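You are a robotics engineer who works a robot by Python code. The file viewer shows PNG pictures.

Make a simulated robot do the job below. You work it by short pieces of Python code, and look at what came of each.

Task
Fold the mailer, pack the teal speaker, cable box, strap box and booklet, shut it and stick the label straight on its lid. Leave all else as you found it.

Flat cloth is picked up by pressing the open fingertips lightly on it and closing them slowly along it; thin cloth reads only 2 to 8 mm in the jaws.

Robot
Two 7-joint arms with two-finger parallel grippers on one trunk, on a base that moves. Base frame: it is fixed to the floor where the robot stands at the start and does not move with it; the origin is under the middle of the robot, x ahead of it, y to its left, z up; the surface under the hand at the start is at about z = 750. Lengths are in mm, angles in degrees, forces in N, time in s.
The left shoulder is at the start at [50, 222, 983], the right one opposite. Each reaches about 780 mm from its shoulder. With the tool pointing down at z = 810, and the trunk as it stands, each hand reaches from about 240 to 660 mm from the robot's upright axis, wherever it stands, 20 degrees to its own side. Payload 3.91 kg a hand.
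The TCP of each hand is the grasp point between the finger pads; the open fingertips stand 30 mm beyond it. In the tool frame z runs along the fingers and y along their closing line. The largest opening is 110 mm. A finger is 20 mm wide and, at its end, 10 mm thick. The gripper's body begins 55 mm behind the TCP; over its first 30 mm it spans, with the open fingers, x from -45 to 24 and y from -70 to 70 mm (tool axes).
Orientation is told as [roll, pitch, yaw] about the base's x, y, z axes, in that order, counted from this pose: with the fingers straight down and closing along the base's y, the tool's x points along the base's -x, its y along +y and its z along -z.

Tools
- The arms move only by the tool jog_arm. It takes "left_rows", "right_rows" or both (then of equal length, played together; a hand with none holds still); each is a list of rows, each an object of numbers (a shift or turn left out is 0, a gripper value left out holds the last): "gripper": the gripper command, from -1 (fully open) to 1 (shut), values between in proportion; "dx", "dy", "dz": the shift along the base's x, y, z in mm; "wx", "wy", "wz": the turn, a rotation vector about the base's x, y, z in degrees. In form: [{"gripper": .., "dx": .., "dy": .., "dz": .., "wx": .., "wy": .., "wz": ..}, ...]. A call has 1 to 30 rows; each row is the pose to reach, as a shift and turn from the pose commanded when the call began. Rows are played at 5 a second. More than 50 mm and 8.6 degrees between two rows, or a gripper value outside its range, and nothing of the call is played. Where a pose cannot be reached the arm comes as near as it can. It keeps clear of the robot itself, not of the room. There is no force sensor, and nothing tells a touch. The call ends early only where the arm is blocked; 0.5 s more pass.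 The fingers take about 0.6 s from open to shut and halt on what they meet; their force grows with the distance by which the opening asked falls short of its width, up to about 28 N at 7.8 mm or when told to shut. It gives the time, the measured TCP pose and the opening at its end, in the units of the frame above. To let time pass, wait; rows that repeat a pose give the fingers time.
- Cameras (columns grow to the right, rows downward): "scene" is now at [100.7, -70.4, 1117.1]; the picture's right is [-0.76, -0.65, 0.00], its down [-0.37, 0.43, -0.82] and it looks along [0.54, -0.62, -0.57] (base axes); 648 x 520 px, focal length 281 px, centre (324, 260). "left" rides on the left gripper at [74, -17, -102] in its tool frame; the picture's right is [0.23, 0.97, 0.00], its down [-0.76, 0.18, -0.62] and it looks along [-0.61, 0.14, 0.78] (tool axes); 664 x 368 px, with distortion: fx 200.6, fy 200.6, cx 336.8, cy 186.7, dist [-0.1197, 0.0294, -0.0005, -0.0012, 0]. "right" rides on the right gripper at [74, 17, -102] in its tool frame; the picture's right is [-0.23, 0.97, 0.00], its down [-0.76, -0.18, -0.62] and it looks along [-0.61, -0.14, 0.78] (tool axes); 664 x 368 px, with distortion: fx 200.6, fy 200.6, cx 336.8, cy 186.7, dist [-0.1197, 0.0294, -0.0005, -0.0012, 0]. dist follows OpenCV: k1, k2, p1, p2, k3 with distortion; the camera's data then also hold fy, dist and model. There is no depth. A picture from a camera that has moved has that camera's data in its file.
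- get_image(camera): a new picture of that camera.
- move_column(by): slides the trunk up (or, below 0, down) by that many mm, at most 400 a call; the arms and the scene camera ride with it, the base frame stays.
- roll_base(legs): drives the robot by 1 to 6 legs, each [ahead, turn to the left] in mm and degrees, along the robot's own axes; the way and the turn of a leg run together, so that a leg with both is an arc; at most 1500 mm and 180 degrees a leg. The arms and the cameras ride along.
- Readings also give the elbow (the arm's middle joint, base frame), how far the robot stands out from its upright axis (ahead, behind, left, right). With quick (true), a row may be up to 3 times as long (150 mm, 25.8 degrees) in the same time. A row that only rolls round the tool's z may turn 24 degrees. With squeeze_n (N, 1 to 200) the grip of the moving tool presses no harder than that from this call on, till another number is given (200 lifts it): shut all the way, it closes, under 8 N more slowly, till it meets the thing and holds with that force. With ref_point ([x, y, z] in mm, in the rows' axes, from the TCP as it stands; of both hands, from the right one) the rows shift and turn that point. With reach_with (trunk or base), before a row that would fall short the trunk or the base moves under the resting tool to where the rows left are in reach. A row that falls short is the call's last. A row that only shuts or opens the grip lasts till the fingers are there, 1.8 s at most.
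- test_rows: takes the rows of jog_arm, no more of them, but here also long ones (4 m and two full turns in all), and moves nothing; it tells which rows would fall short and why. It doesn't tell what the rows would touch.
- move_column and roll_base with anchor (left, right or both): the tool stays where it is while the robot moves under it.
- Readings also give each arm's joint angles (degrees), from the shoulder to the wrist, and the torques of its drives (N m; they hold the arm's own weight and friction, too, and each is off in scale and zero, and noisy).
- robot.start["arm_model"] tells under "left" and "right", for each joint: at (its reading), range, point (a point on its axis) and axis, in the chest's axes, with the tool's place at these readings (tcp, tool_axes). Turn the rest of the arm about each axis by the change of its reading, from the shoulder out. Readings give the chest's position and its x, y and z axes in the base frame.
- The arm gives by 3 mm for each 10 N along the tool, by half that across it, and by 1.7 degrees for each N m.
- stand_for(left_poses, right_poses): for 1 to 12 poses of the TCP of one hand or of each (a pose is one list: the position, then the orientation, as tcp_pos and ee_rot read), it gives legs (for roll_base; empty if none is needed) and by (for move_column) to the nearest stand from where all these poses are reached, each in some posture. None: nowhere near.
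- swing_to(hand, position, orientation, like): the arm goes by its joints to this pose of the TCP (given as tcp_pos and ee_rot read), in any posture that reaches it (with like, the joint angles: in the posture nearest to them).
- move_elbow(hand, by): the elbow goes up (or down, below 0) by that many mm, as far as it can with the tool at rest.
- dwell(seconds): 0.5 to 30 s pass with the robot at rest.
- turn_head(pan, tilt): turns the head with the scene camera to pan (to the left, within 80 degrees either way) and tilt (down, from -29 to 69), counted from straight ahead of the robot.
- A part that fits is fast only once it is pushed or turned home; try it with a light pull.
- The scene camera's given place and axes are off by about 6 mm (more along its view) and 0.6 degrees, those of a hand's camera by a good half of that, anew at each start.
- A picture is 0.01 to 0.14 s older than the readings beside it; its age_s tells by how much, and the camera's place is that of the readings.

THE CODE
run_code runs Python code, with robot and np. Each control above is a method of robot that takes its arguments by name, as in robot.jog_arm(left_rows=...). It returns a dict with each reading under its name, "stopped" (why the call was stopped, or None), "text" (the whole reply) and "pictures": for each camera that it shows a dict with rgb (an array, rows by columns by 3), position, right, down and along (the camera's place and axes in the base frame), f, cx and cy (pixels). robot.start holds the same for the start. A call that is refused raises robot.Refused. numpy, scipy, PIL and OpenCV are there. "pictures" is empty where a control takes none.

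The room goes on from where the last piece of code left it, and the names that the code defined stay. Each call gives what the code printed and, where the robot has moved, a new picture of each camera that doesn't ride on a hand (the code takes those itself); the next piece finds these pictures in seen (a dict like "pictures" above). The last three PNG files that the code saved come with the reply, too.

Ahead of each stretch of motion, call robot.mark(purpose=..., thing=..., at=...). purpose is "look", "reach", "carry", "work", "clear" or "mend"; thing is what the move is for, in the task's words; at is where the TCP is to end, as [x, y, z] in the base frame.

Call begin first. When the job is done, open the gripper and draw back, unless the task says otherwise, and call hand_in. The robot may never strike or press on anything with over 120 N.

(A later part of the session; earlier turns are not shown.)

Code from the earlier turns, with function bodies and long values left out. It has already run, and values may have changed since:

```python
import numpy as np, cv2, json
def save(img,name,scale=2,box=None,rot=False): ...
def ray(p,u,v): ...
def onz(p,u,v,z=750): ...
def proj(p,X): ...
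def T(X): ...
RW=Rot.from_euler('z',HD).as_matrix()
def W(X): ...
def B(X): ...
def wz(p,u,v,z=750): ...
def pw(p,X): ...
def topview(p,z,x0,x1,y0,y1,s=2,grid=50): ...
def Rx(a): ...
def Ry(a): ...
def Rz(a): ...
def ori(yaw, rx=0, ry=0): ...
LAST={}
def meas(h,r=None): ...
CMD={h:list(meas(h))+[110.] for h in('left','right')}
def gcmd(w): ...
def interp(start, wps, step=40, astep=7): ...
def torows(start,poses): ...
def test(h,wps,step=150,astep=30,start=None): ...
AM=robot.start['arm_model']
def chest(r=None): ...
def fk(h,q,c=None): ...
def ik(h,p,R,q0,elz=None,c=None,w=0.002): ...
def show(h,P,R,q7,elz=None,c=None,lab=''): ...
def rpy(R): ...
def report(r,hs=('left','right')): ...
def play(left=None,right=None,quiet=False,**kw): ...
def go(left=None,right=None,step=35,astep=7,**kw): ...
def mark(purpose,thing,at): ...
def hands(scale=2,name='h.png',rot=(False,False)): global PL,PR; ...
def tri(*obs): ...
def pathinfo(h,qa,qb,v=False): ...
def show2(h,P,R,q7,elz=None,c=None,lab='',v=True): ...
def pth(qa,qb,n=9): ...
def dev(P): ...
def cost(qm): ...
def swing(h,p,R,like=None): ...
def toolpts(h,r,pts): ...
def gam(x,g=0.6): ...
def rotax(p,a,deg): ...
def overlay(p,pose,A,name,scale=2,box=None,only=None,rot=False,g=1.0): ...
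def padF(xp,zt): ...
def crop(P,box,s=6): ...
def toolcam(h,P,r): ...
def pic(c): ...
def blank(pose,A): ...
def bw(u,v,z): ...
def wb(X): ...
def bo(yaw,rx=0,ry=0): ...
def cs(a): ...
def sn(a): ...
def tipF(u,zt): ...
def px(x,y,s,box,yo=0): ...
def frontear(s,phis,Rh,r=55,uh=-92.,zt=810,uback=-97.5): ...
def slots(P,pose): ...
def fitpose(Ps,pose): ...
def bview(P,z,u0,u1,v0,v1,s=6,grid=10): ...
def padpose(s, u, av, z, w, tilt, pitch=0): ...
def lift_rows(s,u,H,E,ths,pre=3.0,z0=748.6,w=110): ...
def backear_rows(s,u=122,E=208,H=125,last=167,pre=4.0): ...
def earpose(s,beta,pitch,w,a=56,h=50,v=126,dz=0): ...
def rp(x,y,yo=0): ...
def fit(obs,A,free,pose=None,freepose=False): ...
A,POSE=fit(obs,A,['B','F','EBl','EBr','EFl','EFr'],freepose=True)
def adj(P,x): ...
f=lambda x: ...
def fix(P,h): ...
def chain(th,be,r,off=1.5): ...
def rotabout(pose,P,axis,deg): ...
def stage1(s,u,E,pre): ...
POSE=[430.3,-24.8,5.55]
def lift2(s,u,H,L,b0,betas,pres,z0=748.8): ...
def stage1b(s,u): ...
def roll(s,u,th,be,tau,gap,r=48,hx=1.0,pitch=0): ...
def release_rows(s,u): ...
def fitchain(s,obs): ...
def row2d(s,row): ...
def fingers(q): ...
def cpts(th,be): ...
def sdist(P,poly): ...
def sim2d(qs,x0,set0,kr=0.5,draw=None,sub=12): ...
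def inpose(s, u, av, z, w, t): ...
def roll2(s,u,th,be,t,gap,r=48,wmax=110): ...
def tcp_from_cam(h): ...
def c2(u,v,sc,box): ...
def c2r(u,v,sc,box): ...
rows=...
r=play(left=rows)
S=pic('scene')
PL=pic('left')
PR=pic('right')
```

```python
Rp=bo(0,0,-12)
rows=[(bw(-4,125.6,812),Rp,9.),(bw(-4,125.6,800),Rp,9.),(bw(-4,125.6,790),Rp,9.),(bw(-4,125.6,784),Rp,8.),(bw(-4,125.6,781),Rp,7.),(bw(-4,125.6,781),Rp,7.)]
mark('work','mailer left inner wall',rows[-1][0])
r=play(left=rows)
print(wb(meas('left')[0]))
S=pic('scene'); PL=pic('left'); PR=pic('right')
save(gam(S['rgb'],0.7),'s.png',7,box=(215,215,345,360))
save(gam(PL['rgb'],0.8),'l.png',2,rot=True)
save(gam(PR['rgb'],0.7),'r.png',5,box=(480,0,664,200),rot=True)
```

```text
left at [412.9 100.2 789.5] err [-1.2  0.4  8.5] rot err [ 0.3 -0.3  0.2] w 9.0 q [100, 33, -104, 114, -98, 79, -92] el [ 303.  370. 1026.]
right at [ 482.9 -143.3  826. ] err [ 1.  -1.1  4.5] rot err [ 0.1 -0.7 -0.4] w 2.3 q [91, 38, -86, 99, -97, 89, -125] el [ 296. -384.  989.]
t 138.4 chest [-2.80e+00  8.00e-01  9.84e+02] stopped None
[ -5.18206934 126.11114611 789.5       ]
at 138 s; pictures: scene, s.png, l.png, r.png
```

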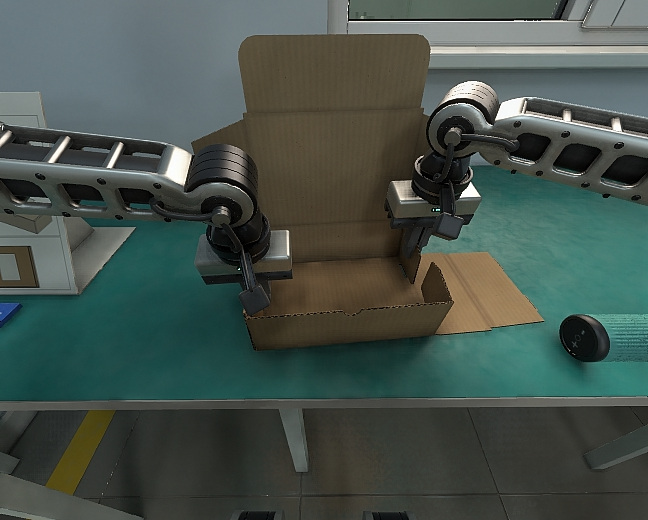

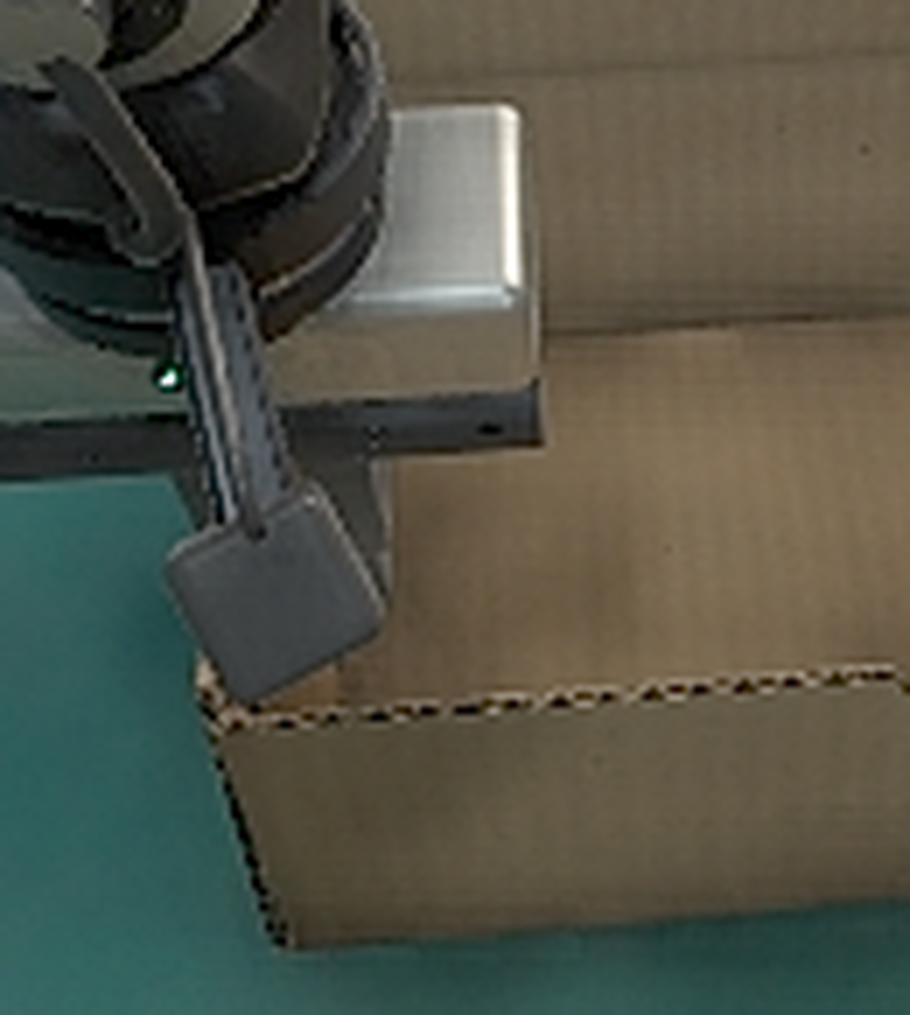

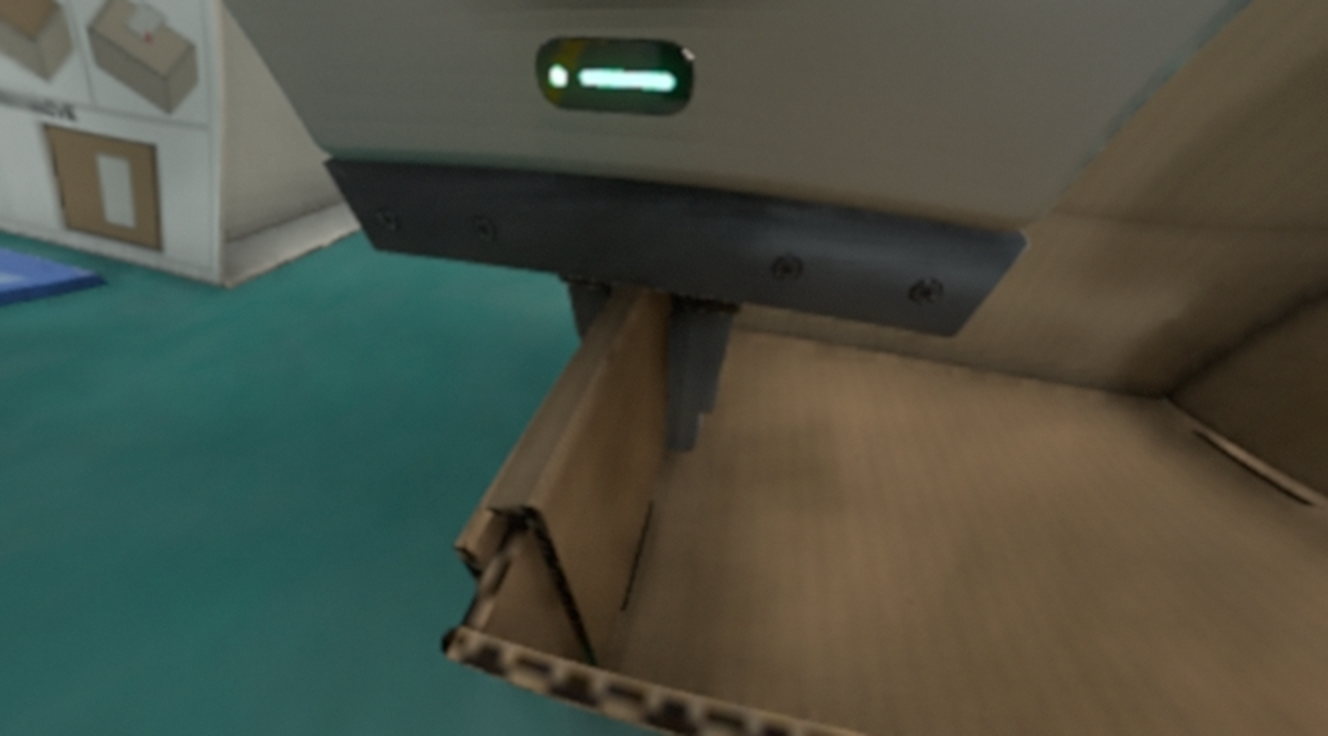

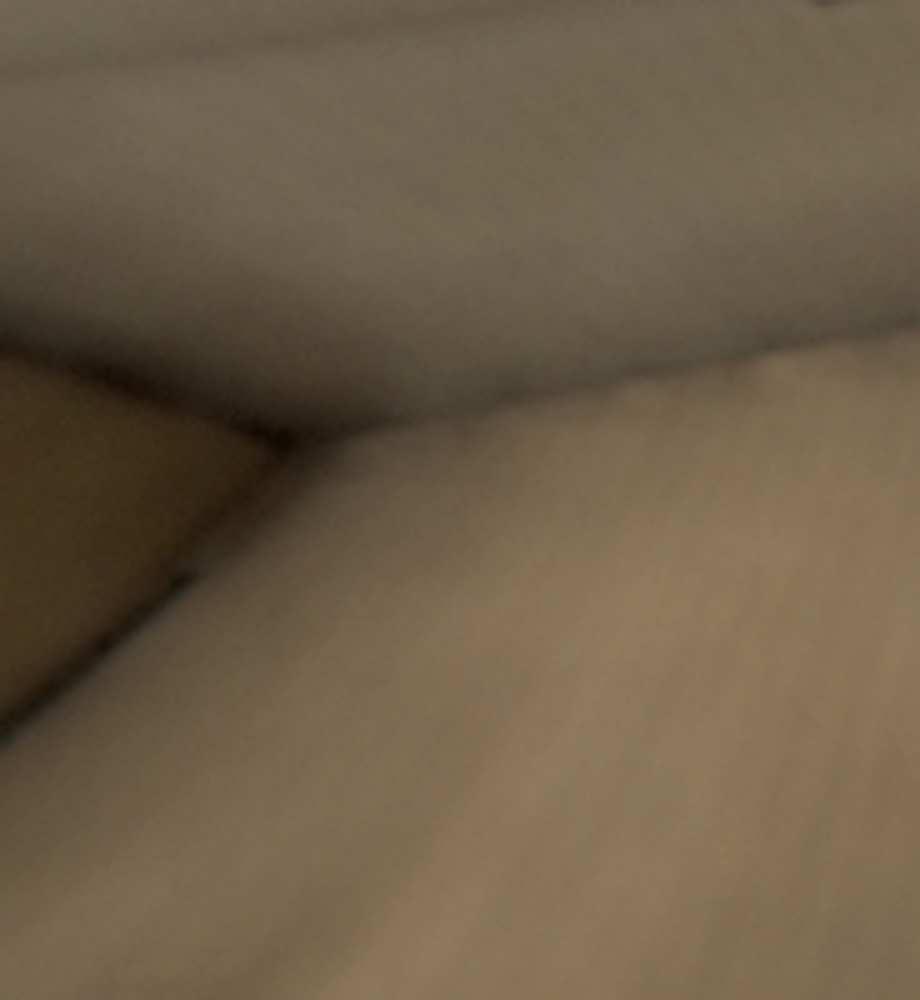

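```python
p0,R0_,_=CMD['right']
wps=[(p0+[0,0,5],R0_,24.,2),(bw(28,-128,878),bo(360,0,-7),36.),(bw(10,-195,882),bo(360,1,-3),80.),padpose(-1,5,311,785,110,2)]
print(test('right',wps))
lrows=[(bw(-4,125.8,783),Rp,3.)]
mark('reach','mailer right side panel',wps[-1][0])
r=play(left=lrows,right=interp(CMD['right'],wps,35,7))
S=pic('scene'); PL=pic('left'); PR=pic('right')
overlay(S,POSE,A,'so.png',4,box=(230,180,560,370))
overlay(PR,POSE,A,'r.png',2,rot=True)
```

```text
every row is in reach
left at [412.9 100.2 789.4] err [-1.2  0.2  6.4] rot err [ 0.3 -0.3  0.2] w 8.6 q [100, 33, -104, 114, -98, 79, -92] el [ 303.  370. 1026.]
right at [ 460.6 -279.2  817. ] err [0.5 1.  0.1] rot err [ 0.  -0.1 -0. ] w 109.5 q [88, 56, -83, 96, -89, 94, -145] el [ 232. -455.  979.]
t 141.3 chest [-2.300e+00  8.000e-01  9.839e+02] stopped None
at 141 s; pictures: scene, so.png, r.png
```

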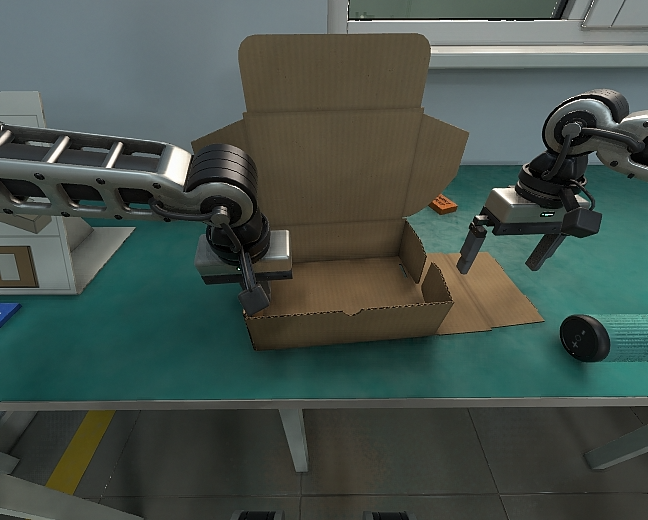

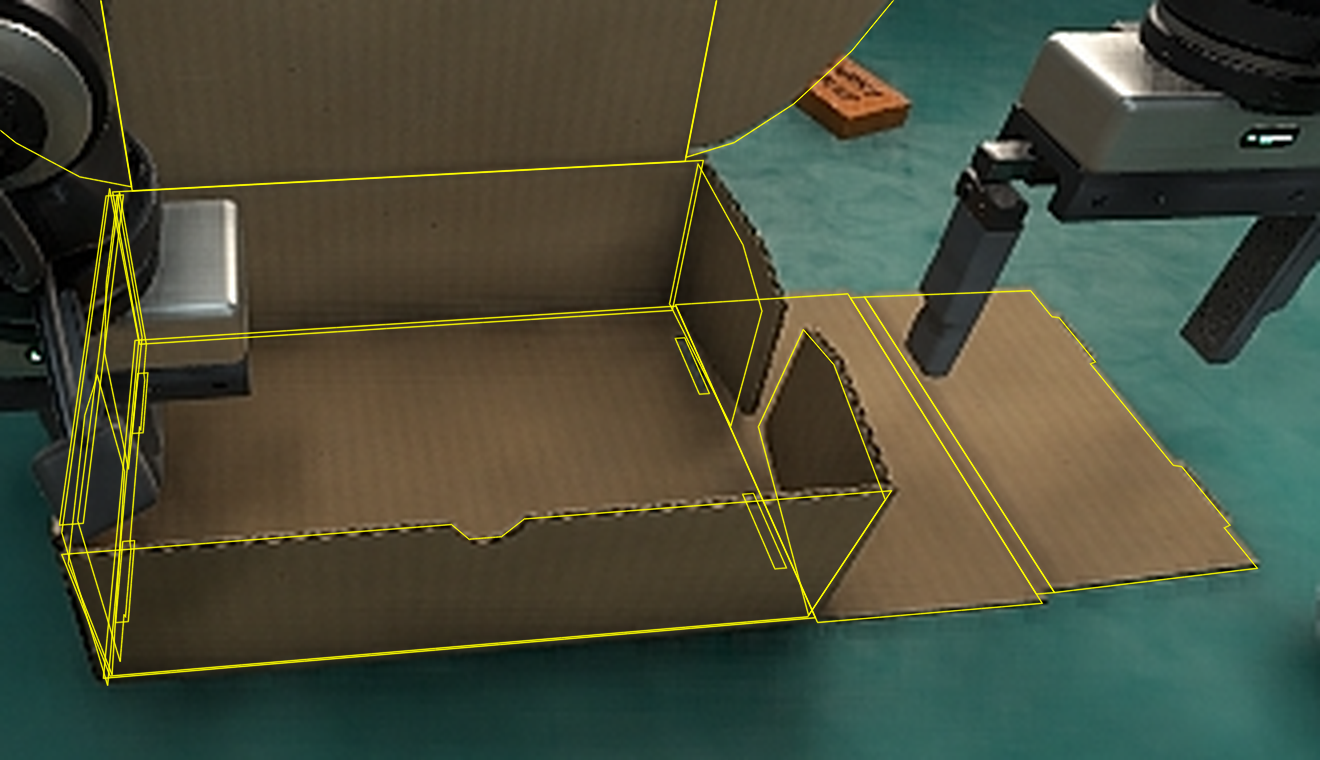

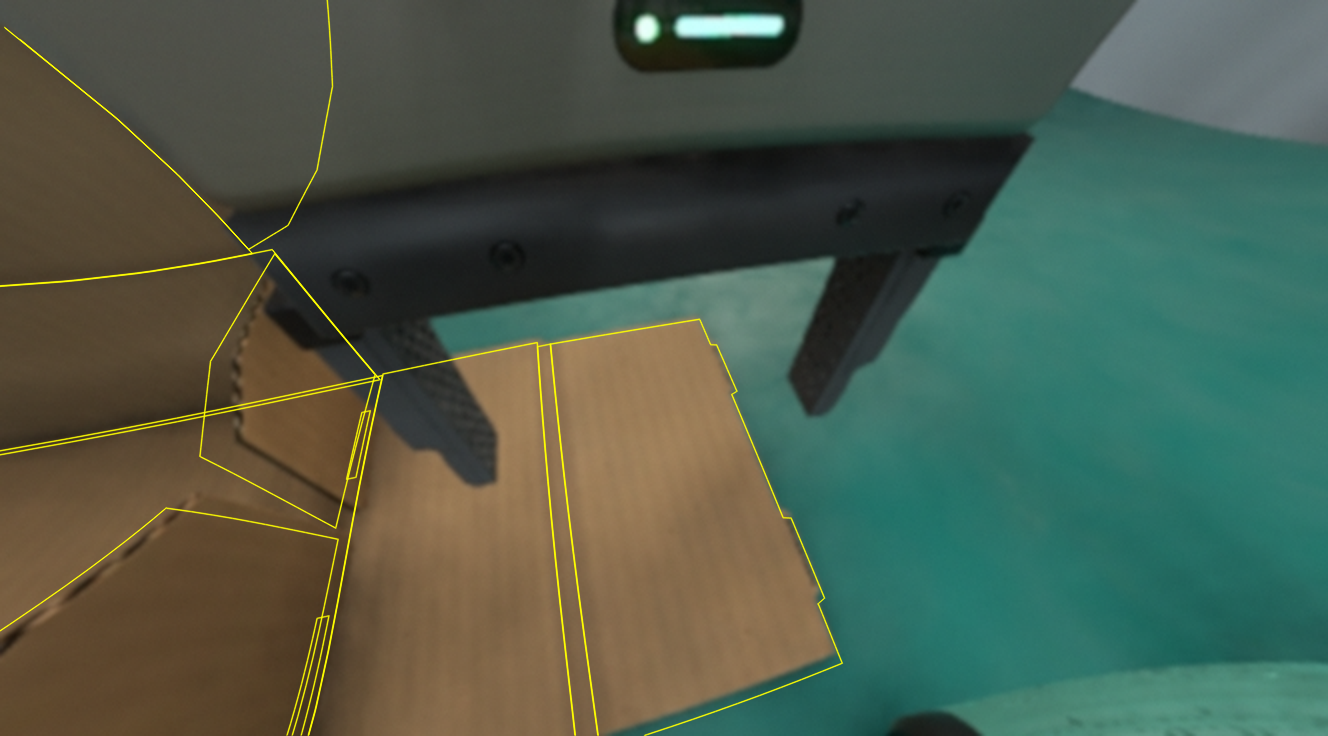

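```python
for k,v in list(globals().items()):
    if isinstance(v,list) and len(v)>3 and isinstance(v[0],tuple) and len(v[0])==3 and isinstance(v[0][0],np.ndarray) and np.shape(v[0][1])==(3,3):
        print(k,len(v),[np.round(wb(x[0])[1:],0).tolist() for x in v][:10])
lf=lift2(-1,5,212.5,85.5,0,(6,14,23,33,43,52),(3.5,5,6,6.5,7,7,6.5))
s1=stage1b(-1,5)
rel=[]
for th,be,w in [(55,75,46),(45,64,44),(37,50,40)]:
    av,z=chain(th,be,70)[0]; rel.append(padpose(-1,5,av,z,w,10))
rel+=interp(rel[-1],[inpose(-1,5,205,903,32,20),inpose(-1,5,250,897,26,35),inpose(-1,5,280,868,22,50)],40,8)
allr=[padpose(-1,5,304,748.8,110,2)]+lf+s1+rel+[inpose(-1,3,280,825,20,55),inpose(-1,2,260,815,20,55)]
print(robot.test_rows(right_rows=torows(CMD['right'],allr[:30]))['text'], len(allr))
for r_ in allr: 
    q=row2d(-1,r_); F_=fingers(q); print(q.round(1),F_[0][0].round(1),F_[1][0].round(1))
```

```text
rows 6 [[126.0, 812.0], [126.0, 800.0], [126.0, 790.0], [126.0, 784.0], [126.0, 781.0], [126.0, 781.0]]
back 7 [[69.0, 817.0], [79.0, 834.0], [93.0, 843.0], [110.0, 846.0], [122.0, 843.0], [126.0, 837.0], [130.0, 831.0]]
Lr 9 [[127.0, 903.0], [164.0, 899.0], [200.0, 895.0], [219.0, 871.0], [237.0, 846.0], [255.0, 822.0], [253.0, 792.0], [252.0, 783.0], [252.0, 781.0]]
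rel 11 [[114.0, 916.0], [150.0, 919.0], [187.0, 912.0], [224.0, 926.0], [247.0, 921.0], [270.0, 916.0], [276.0, 905.0], [282.0, 894.0], [288.0, 883.0], [282.0, 858.0]]
st2 11 [[245.0, 856.0], [218.0, 865.0], [187.0, 867.0], [163.0, 865.0], [142.0, 861.0], [126.0, 857.0], [114.0, 851.0], [112.0, 842.0], [113.0, 834.0], [116.0, 827.0]]
every row is in reach 27
[250.1 780.7   2.  110. ] [194.1 752.6] [304.  748.8]
[242.9 780.7   2.  110. ] [186.9 752.6] [296.8 748.8]
[240.6 780.7   2.  110. ] [184.6 752.6] [294.5 748.8]
[238.6 790.3   2.  110. ] [182.6 762.3] [292.5 758.4]
[235.5 802.1   2.  110. ] [179.5 774. ] [289.5 770.2]
[230.8 814.8   2.  110. ] [174.8 786.7] [284.7 782.9]
[223.3 828.    2.  110. ] [167.3 799.9] [277.2 796.1]
[214.1 839.7   2.  110. ] [158.1 811.6] [268.  807.8]
[204.7 848.8   2.  110. ] [148.7 820.7] [258.6 816.9]
[201.7 863.5   3.5  98. ] [151.  836.6] [248.8 830.6]
[191.3 879.2   5.   86. ] [145.8 853.1] [231.5 845.6]
[176.4 894.6   6.5  74. ] [136.3 869. ] [209.8 860.6]
[155.3 906.5   8.   62. ] [120.4 881.1] [181.8 872.4]
[130.4 912.    9.   54. ] [ 99.  886.6] [152.4 878.1]
[106.9 910.4   9.8  48. ] [ 78.2 884.9] [125.5 876.8]
[ 90.6 906.4  10.   46. ] [ 62.7 880.9] [108.  872.9]
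[114.2 916.2  10.   46. ] [ 86.3 890.7] [131.6 882.7]
[150.9 918.5  10.   44. ] [124.  892.7] [167.3 885.1]
[188.8 911.7  10.   40. ] [163.9 885.6] [203.3 878.7]
[209.6 918.7  15.   36. ] [184.4 894.4] [219.2 885.1]
[230.3 925.7  20.   32. ] [205. 903.] [235.1 892.1]
[254.1 919.9  27.5  29. ] [227.4 900. ] [253.1 886.6]
[277.9 914.1  35.   26. ] [250. 897.] [271.3 882.1]
[294.  896.5  42.5  24. ] [264.8 882.5] [282.5 866.3]
[310.1 878.9  50.   22. ] [280. 868.] [294.1 851.1]
[310.3 834.   55.   20. ] [280. 825.] [291.5 808.6]
[290.3 824.   55.   20. ] [260. 815.] [271.5 798.6]
at 141 s; pictures: scene
```

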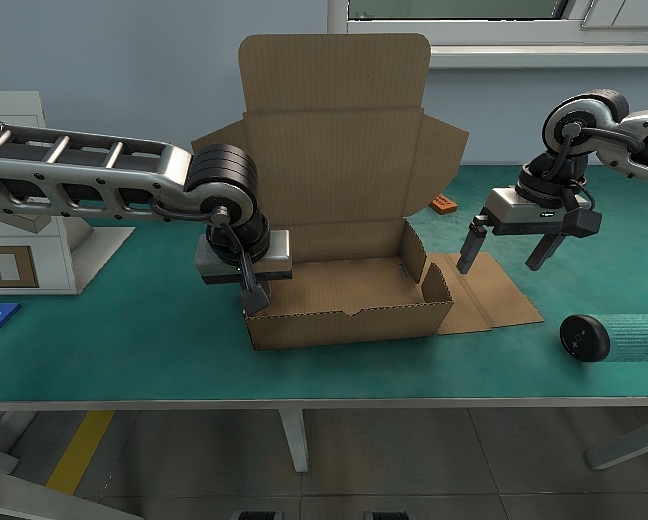

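```python
mark('work','mailer right side panel',lf[-1][0])
down=[padpose(-1,5,307,765,110,2),padpose(-1,5,305,750,110,2),padpose(-1,5,302,748.8,110,2)]
r=play(right=down+lf)
S=pic('scene'); PR=pic('right')
overlay(S,POSE,dict(A,Rr=27,Ir=27),'so.png',4,box=(230,180,560,370))
save(PR['rgb'],'r.png',2,rot=True)
```

```text
left at [413.1 100.2 789.4] err [-1.1  0.2  6.4] rot err [ 0.2 -0.4  0.1] w 8.6 q [101, 33, -104, 114, -97, 79, -92] el [ 304.  374. 1027.]
right at [ 454.9 -231.3  850.3] err [-0.1 -3.2  1.5] rot err [-0.9  0.  -0.2] w 110.0 q [94, 50, -84, 98, -86, 98, -136] el [ 258. -433.  995.]
t 143.9 chest [ -3.    1.6 981.5] stopped None
at 144 s; pictures: scene, so.png, r.png
```

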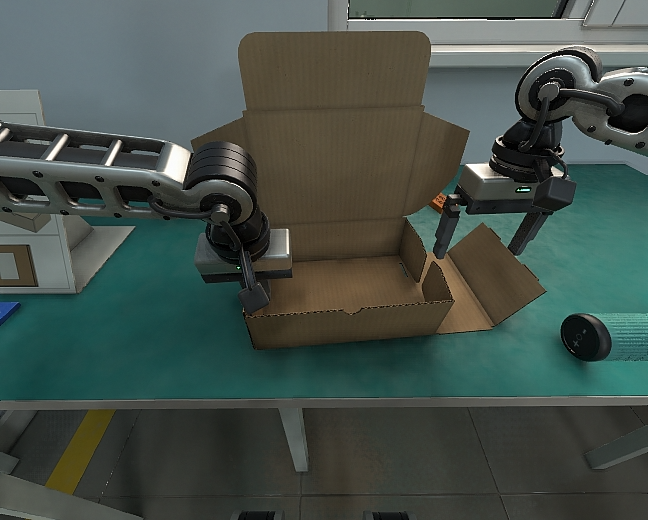

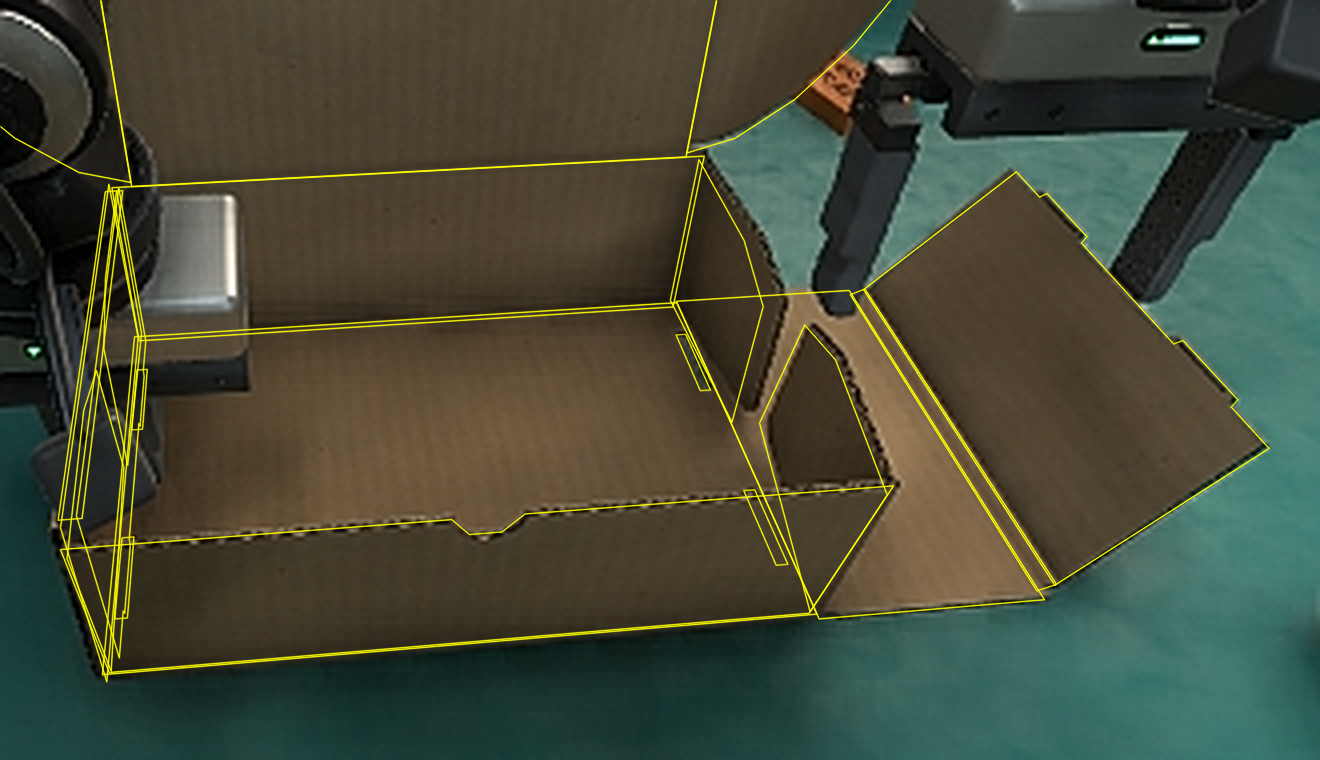

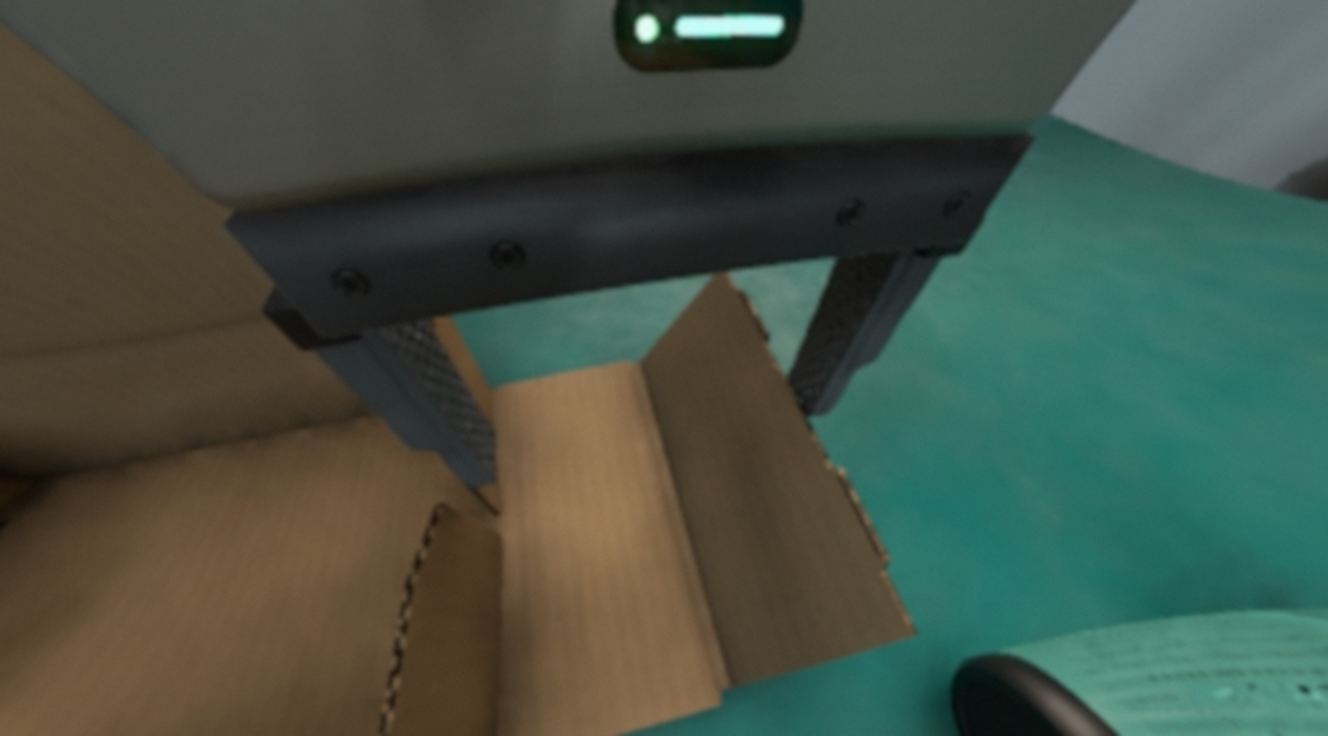

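```python
s1=[]
for th,be,r_,w,t in [(4,64,72,98,3.5),(10,70,68,80,5),(18,78,65,62,6.5),(26,86,63,52,8),(36,88,62,48,9)]:
    av,z=chain(th,be,r_)[0]; s1.append(padpose(-1,5,av-2,z,w,t))
rel=[padpose(-1,5,190,866,46,10),padpose(-1,5,222,869,42,14),padpose(-1,5,252,870,38,21)]
rel+=interp(rel[-1],[inpose(-1,5,255,876,28,36),inpose(-1,4,287,850,22,51)],40,8)
mark('work','mailer right side panel',rel[-1][0])
r=play(right=s1+rel)
S=pic('scene'); PR=pic('right')
A.update(Sr=12,Rr=22,Ir=22)
overlay(S,POSE,A,'so.png',5,box=(400,180,648,370))
overlay(PR,POSE,A,'r.png',2,rot=True)
```

```text
left at [413.  100.2 789.4] err [-1.1  0.1  6.4] rot err [ 0.2 -0.4  0.1] w 8.6 q [100, 33, -104, 114, -98, 79, -92] el [ 302.  369. 1028.]
right at [ 463.3 -341.7  861.5] err [-1.6 -1.5  1.2] rot err [ 0.  -0.3  0. ] w 22.2 q [61, 60, -43, 68, -59, 103, -173] el [ 197. -472.  919.]
t 146.9 chest [-3.300e+00  8.000e-01  9.857e+02] stopped None
at 147 s; pictures: scene, so.png, r.png
```

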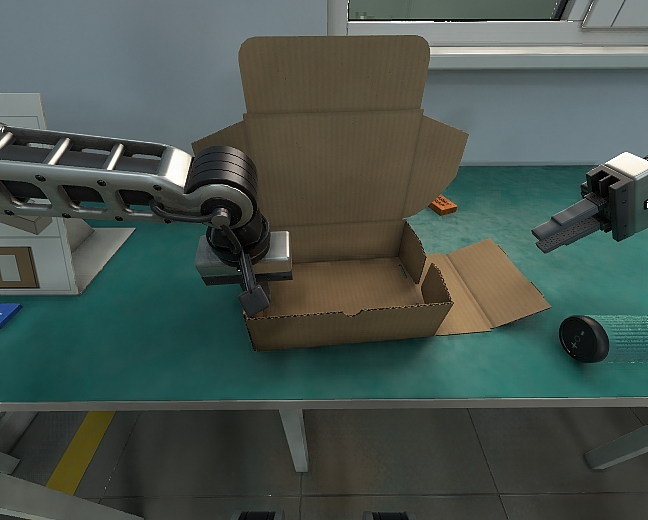

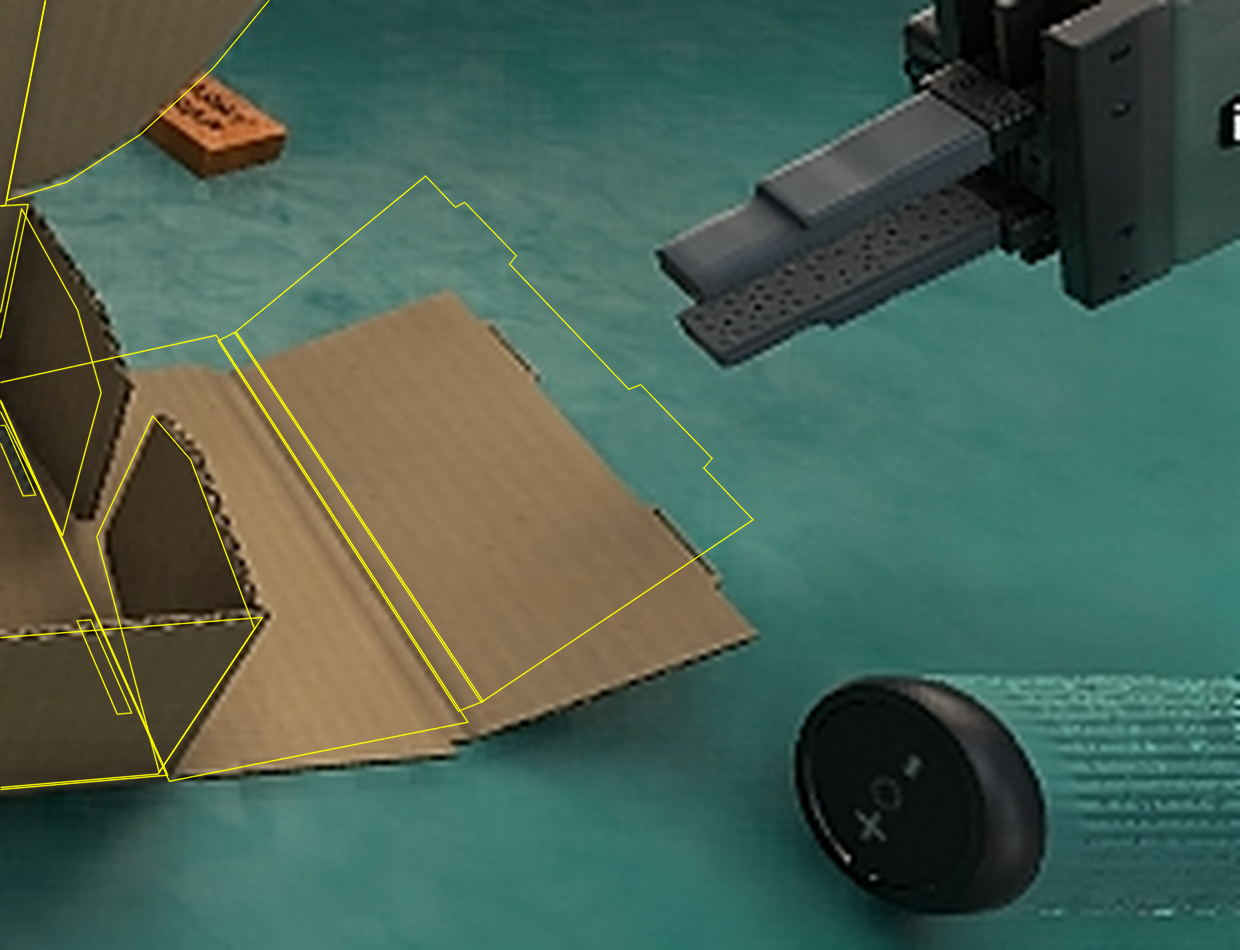

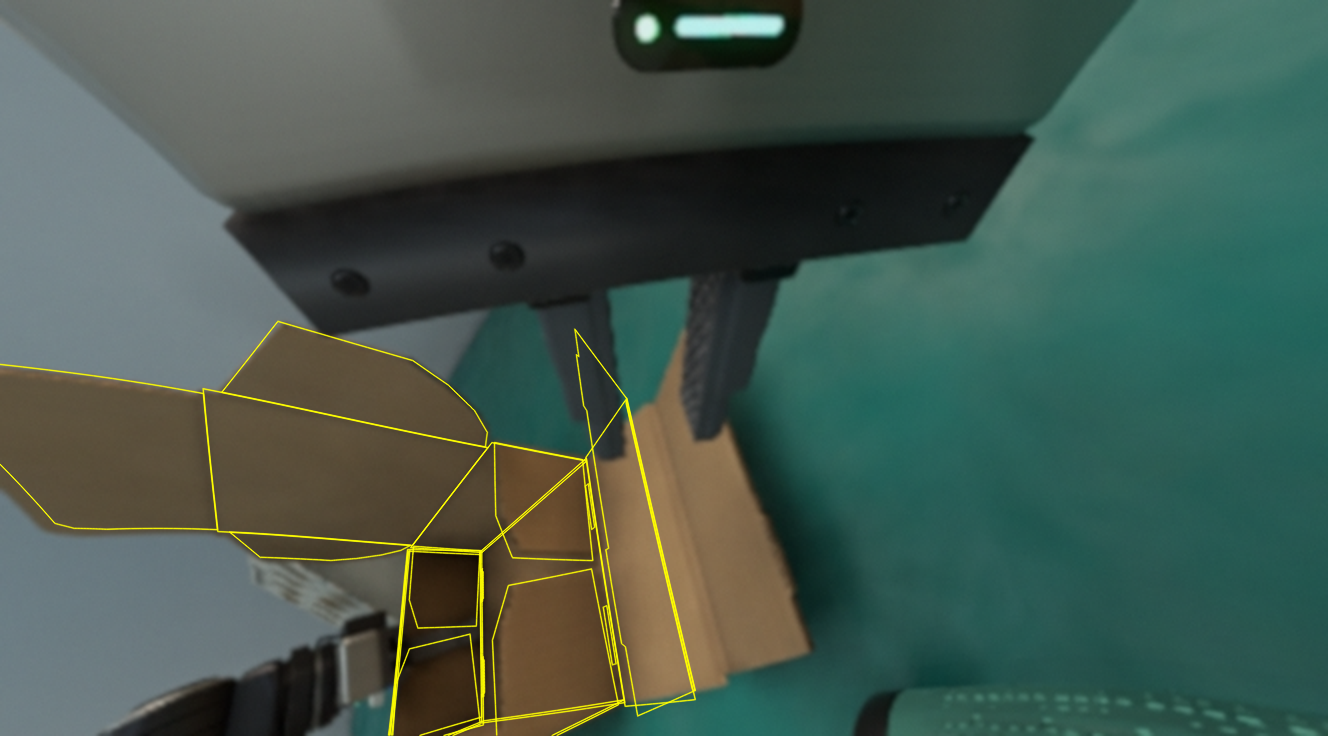

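```python
bx=(400,180)
x=fitchain(-1,[(S,'Ir',2,c2(451,290,5,bx)),(S,'Ir',11,c2(757,633,5,bx)),(S,'Sr',3,c2(455,754,5,bx)),(PR,'Ir',11,c2r(812,651,2,(0,0,664,368)))])
print(chain(x[0],x[1],82,0))
pre=[inpose(-1,4,308,815,12,50),inpose(-1,4,311,780,4,50),inpose(-1,4,303,766,4,50),inpose(-1,4,287,766,4,50),inpose(-1,3,274,776,6,50),inpose(-1,3,263,792,14,51),inpose(-1,2,254,806,28,53)]
SCH3=[(18,56,54,14,52,44),(26,68,55,16,49,60),(33,81,55,16,48,70),(40,93,55,15,48,110),(45,102,54,10,48,110),(56,102,48,4,48,110),(67,102,41,2,48,110),(78,102,33,1,48,110),(86,105,25,0.5,48,110),(90,116,18,0,48,110),(90,131,12,0,48,110),(90,146,8,0,48,110),(90,160,4,0,48,110)]
rows=pre+[roll2(-1,2,*a) for a in SCH3]
qs=[row2d(-1,CMD['right'])]+[row2d(-1,r_) for r_ in rows]
o=sim2d(qs[:19],x,x,draw='sim.png',sub=8)
for q,y in zip(qs[1:],o): print(q.round(1),y.round(1),min(f[:,1].min() for f in fingers(q)).round(1))
print(robot.test_rows(right_rows=torows(CMD['right'],interp(CMD['right'],rows,40,8)))['text'])
```

```text
[ 0.5 24.5] [ 0.4  0.3  0.3  1.  -0.8  0.2 -1.4 -4.9]
(array([293.14011271, 788.48051654]), array([211.99643856, 752.27809485]), array([218.82349065, 753.82449707]))
[334.8 829.7  50.   12. ] [ 0.5 24.5] 798.1
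[335.3 797.8  50.    4. ] [ 0.5 24.5] 769.3
[327.3 783.8  50.    4. ] [ 0.5 24.5] 755.3
[311.3 783.8  50.    4. ] [ 0.5 24.5] 755.3
[298.9 793.   50.    6. ] [ 5.1 29.3] 763.7
[290.7 805.4  51.   14. ] [ 9.4 34. ] 773.3
[286.4 812.9  53.   28. ] [14.7 35.5] 775.7
[272.7 830.5  54.   44. ] [24.1 44.4] 786.9
[251.9 836.7  55.   60. ] [33.8 54. ] 786.8
[228.9 838.5  55.   69. ] [44.3 62.7] 784.9
[206.5 837.8  55.   69.9] [34.1 97.5] 783.8
[191.3 837.3  54.   65. ] [ 36.5 107. ] 785.3
[171.9 845.8  48.   60. ] [ 51.9 104.3] 796.0
[153.1 849.8  41.   59.1] [ 64.3 103.6] 801.2
[134.4 850.6  33.   59.1] [ 76.1 103.3] 803.9
[120.3 848.1  25.   58.2] [ 84.4 106.1] 804.4
[113.2 840.7  18.   53.9] [ 88.8 116.8] 800.8
[113.2 833.6  12.   46.1] [ 88.8 131.6] 797.4
right hand would fall short: row 2, 3, 4 (row 2: joint 6, 7 at its end (1 is at the shoulder); short by 33.0 mm and 0.0 degrees; another posture of the arm reaches the last pose; with reach_with the robot looks for a place from which the rows are in reach)
at 147 s; pictures: scene, sim.png
```

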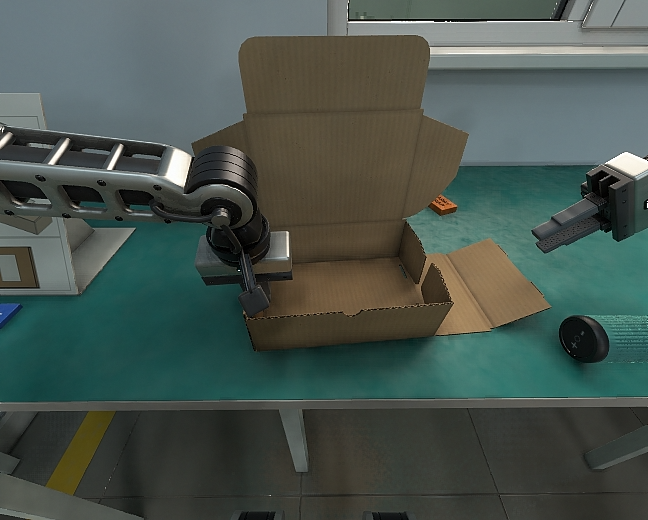

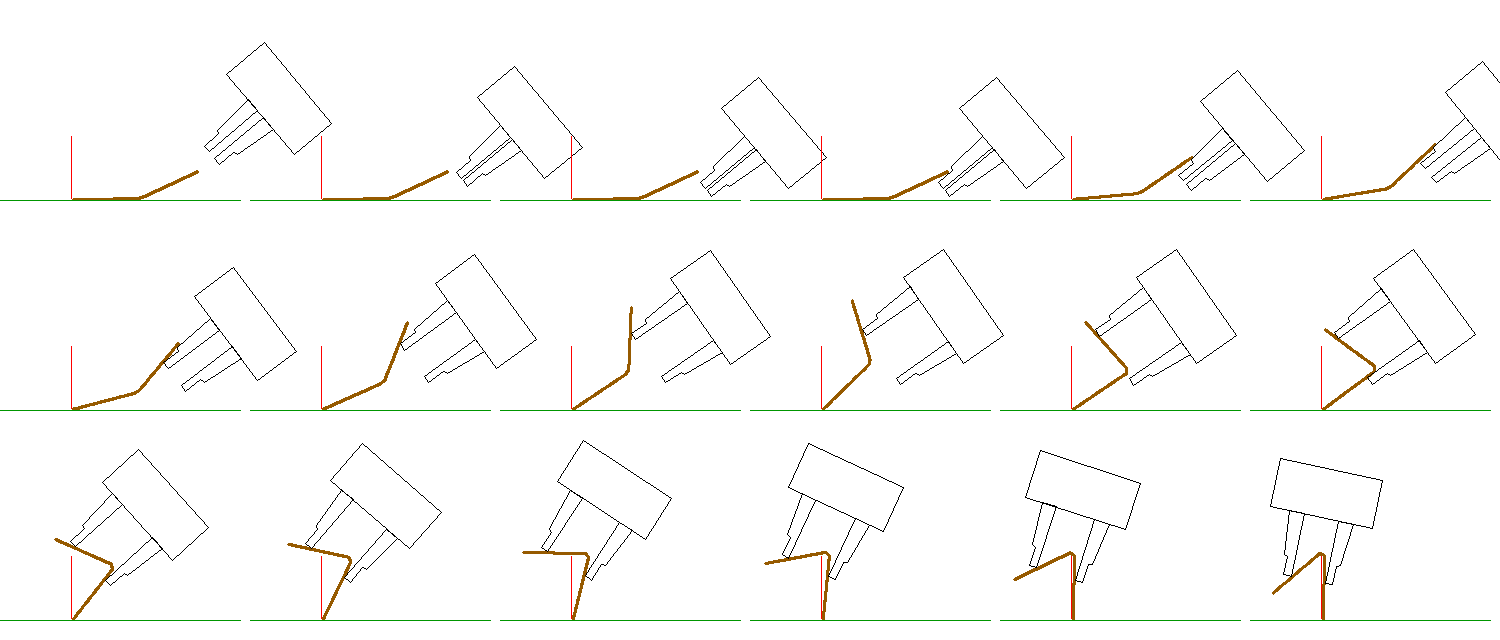

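```python
def inpose(s,u,av,z,w,t,pitch=0):
    return padpose(s,u,av+w*cs(t),z-w*sn(t),w,t,pitch)
for t in (45,38,30):
  for pitch in (0,-10,-20):
    wp=[inpose(-1,4,306,820,12,(51+t)/2,pitch/2),inpose(-1,4,310,785,4,t,pitch),inpose(-1,4,303,766,4,t,pitch),inpose(-1,4,285,766,4,t,pitch),inpose(-1,3,274,776,6,t+3,pitch),inpose(-1,3,263,792,14,t+6,pitch),inpose(-1,2,254,806,28,min(53,t+12),pitch)]+[roll2(-1,2,*a) for a in SCH3[:3]]
    print(t,pitch,robot.test_rows(right_rows=torows(CMD['right'],interp(CMD['right'],wp,40,8)))['text'][:150])
```

```text
45 0 right hand would fall short: row 2, 3 (row 2: joint 6, 7 at its end (1 is at the shoulder); short by 18.0 mm and 2.0 degrees; another posture of the a
45 -10 right hand would fall short: row 1, 2, 3, 4, 5, 6 (row 1: joint 6, 7 at its end (1 is at the shoulder); short by 5.0 mm and 1.0 degrees; another postu
45 -20 right hand would fall short: row 2, 3, 4, 5, 6, 7, 8, 9, 10 (row 2: joint 6, 7 at its end (1 is at the shoulder); short by 11.0 mm and 4.0 degrees; an
38 0 every row is in reach
38 -10 right hand would fall short: row 3, 4, 5, 6 (row 3: joint 6, 7 at its end (1 is at the shoulder); short by 13.0 mm and 3.0 degrees; another posture of
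38 -20 right hand would fall short: row 2, 3, 4, 5, 6, 7, 8, 9 (row 2: joint 6, 7 at its end (1 is at the shoulder); short by 7.0 mm and 3.0 degrees; another
30 0 every row is in reach
30 -10 every row is in reach
30 -20 right hand would fall short: row 3, 4, 5, 6, 9 (row 3: joint 6, 7 at its end (1 is at the shoulder); short by 16.0 mm and 7.0 degrees; another posture
at 147 s; pictures: scene
```

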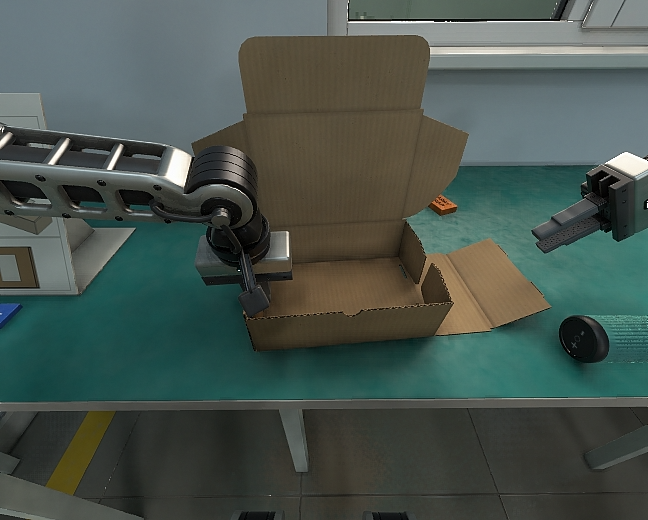

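```python
t=37
pre=[inpose(-1,4,304,822,12,44,3),inpose(-1,4,311,785,4,t,6),inpose(-1,4,305,765,2,t,6),inpose(-1,4,290,764,2,t,6),inpose(-1,3,278,770,4,40,6),inpose(-1,3,266,784,10,44,5),inpose(-1,2,255,800,24,49,3)]
SCH3=[(15,58,52,14,50,44),(24,70,54,16,48,60),(32,82,54,16,48,70),(40,93,54,15,48,110),(45,102,53,10,48,110),(56,102,48,4,48,110),(67,102,41,2,48,110),(78,102,33,1,48,110),(86,105,25,0.5,48,110),(90,116,18,0,48,110),(90,131,12,0,48,110),(90,146,8,0,48,110),(90,160,4,0,48,110)]
rows=pre+[roll2(-1,2,*a) for a in SCH3]
qs=[row2d(-1,CMD['right'])]+[row2d(-1,r_) for r_ in rows]
o=sim2d(qs[:15],x,x,draw='sim.png',sub=8)
q=np.array(LAST['r']['right_joint angles'],float)
for r_,y in zip(rows,o):
    q,e,el=ik('right',r_[0],r_[1],q); pts=fk('right',q)[2]
    print(row2d(-1,r_).round(1),y.round(1),q.round(0),round(e,1),el.round(0),pts[5].round(0))
print(robot.test_rows(right_rows=torows(CMD['right'],interp(CMD['right'],rows,40,8)))['text'])
```

```text
[329.2 839.4  44.   12. ] [ 0.5 24.5] [  61.   57.  -41.   66.  -69.  106. -172.] 0.0 [ 206. -463.  914.] [ 487. -483.  976.]
[330.7 807.6  37.2   4. ] [ 0.5 24.5] [  61.   55.  -45.   66.  -75.  106. -172.] 0.0 [ 211. -458.  910.] [ 496. -466.  959.]
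[323.9 788.2  37.2   2. ] [ 0.5 24.5] [  56.   53.  -39.   67.  -79.  106. -172.] 0.0 [ 210. -453.  892.] [ 495. -459.  939.]
[308.9 787.2  37.2   2. ] [ 0.5 24.5] [  55.   53.  -39.   70.  -78.  104. -169.] 0.0 [ 209. -452.  889.] [ 494. -444.  938.]
[298.8 791.6  40.2   4. ] [ 4.6 29.4] [  53.   53.  -38.   71.  -76.  104. -168.] 0.0 [ 208. -452.  886.] [ 492. -442.  936.]
[290.4 802.   44.1  10. ] [ 8.5 33.3] [  52.   53.  -36.   72.  -72.  103. -168.] 0.0 [ 205. -453.  884.] [ 488. -444.  938.]
[285.5 810.6  49.   24. ] [12.6 36.7] [  50.   54.  -34.   73.  -68.  101. -169.] 0.0 [ 198. -455.  880.] [ 482. -451.  935.]
[274.6 825.   52.   44. ] [22.5 43.3] [  48.   55.  -31.   77.  -65.   99. -168.] 0.0 [ 192. -459.  878.] [ 473. -447.  942.]
[253.5 833.7  54.   60. ] [33.2 53.3] [  47.   54.  -31.   80.  -64.   97. -165.] 0.0 [ 193. -457.  875.] [ 472. -430.  945.]
[230.2 838.   54.   69.4] [44.  62.8] [  47.   53.  -31.   84.  -64.   94. -161.] 0.0 [ 195. -454.  872.] [ 469. -407.  950.]
[206.7 838.7  54.   69.8] [38. 94.] [  47.   52.  -32.   87.  -65.   92. -158.] 0.0 [ 198. -449.  868.] [ 467. -383.  950.]
[191.4 838.1  53.   64.8] [ 36.8 106.8] [  47.   51.  -33.   89.  -67.   90. -156.] 0.0 [ 202. -446.  866.] [ 465. -366.  952.]
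[171.9 845.8  48.   60. ] [ 51.9 104.3] [  51.   50.  -35.   93.  -71.   90. -150.] 0.0 [ 213. -441.  872.] [ 463. -336.  973.]
[153.1 849.8  41.   59.1] [ 64.3 103.6] [  55.   48.  -39.   96.  -77.   92. -143.] 0.0 [ 229. -432.  879.] [ 459. -301.  993.]
every row is in reach
at 147 s; pictures: scene, sim.png
```

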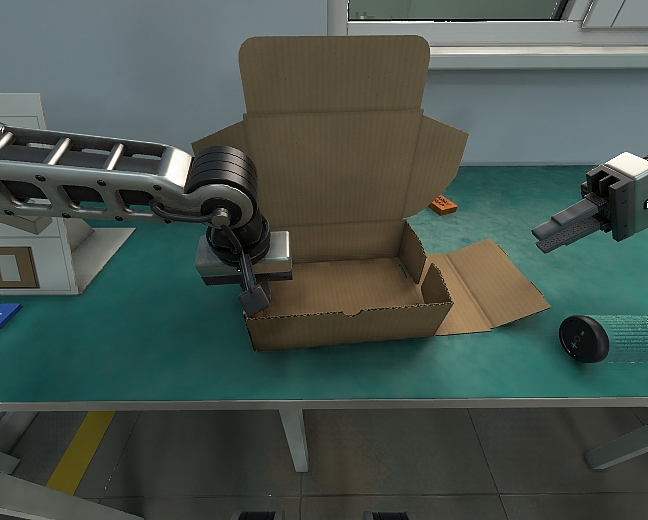

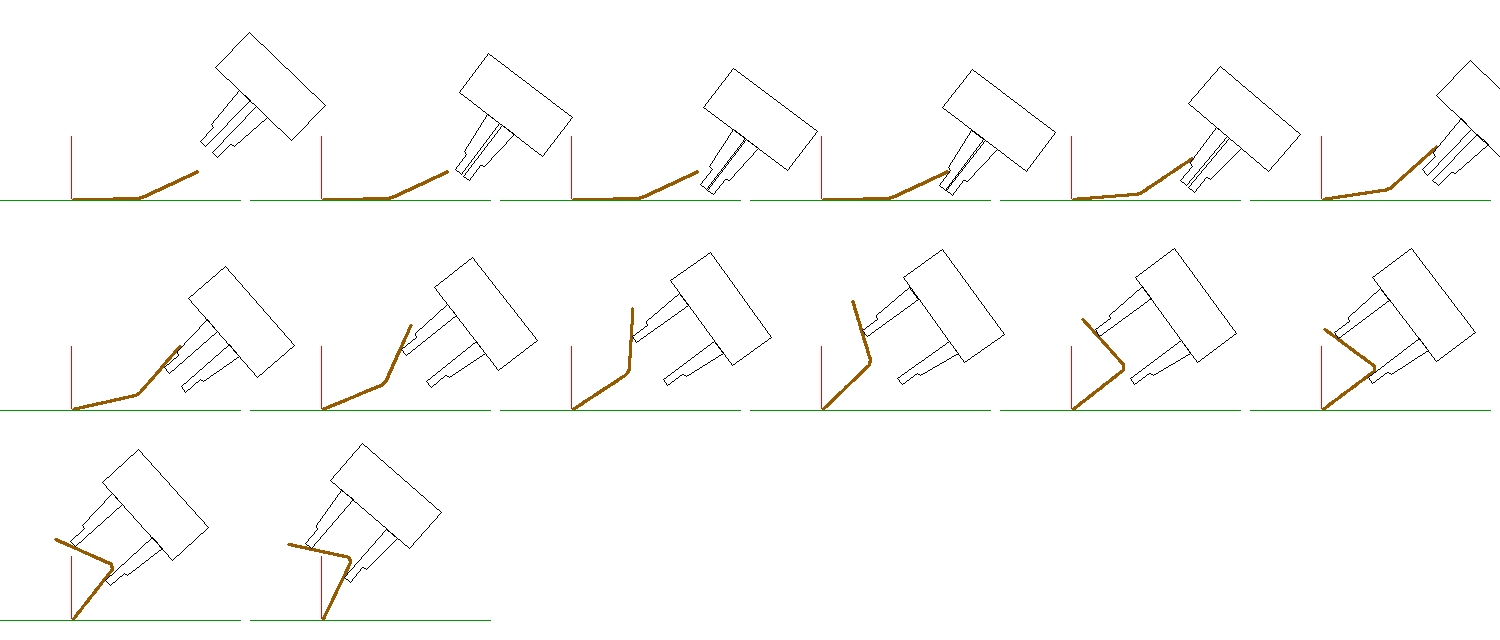

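```python
pre=[inpose(-1,4,304,822,12,44,3),inpose(-1,4,311,785,4,37,6),inpose(-1,4,305,765,2,37,6),inpose(-1,4,290,764,2,37,6),inpose(-1,3,280,777,4,42,6),inpose(-1,3,268,793,12,46,5),inpose(-1,2,253,806,26,50,3)]
rows=pre+[roll2(-1,2,*a) for a in SCH3]
tx=robot.test_rows(right_rows=torows(CMD['right'],interp(CMD['right'],rows,40,8)))['text']; print(tx)
if tx.startswith('every'):
    mark('work','mailer right side wall',rows[12][0])
    r=play(right=interp(CMD['right'],rows[:13],30,8))
    S=pic('scene'); PR=pic('right')
    A.update(Sr=58,Rr=49,Ir=49)
    overlay(S,POSE,A,'so.png',5,box=(360,180,608,370))
    overlay(PR,POSE,A,'r.png',2,rot=True)
```

```text
every row is in reach
left at [413.1 100.1 789.4] err [-1.   0.1  6.4] rot err [ 0.2 -0.4  0.1] w 8.6 q [100, 33, -104, 114, -98, 79, -92] el [ 301.  372. 1026.]
right at [ 449.3 -196.1  847.7] err [ 0.3 -0.4  1.9] rot err [-0.1 -0.2 -0.3] w 59.4 q [55, 53, -41, 93, -68, 87, -151] el [ 213. -450.  885.]
t 150.2 chest [ -2.3   2.1 983.7] stopped None
at 150 s; pictures: scene, so.png, r.png
```

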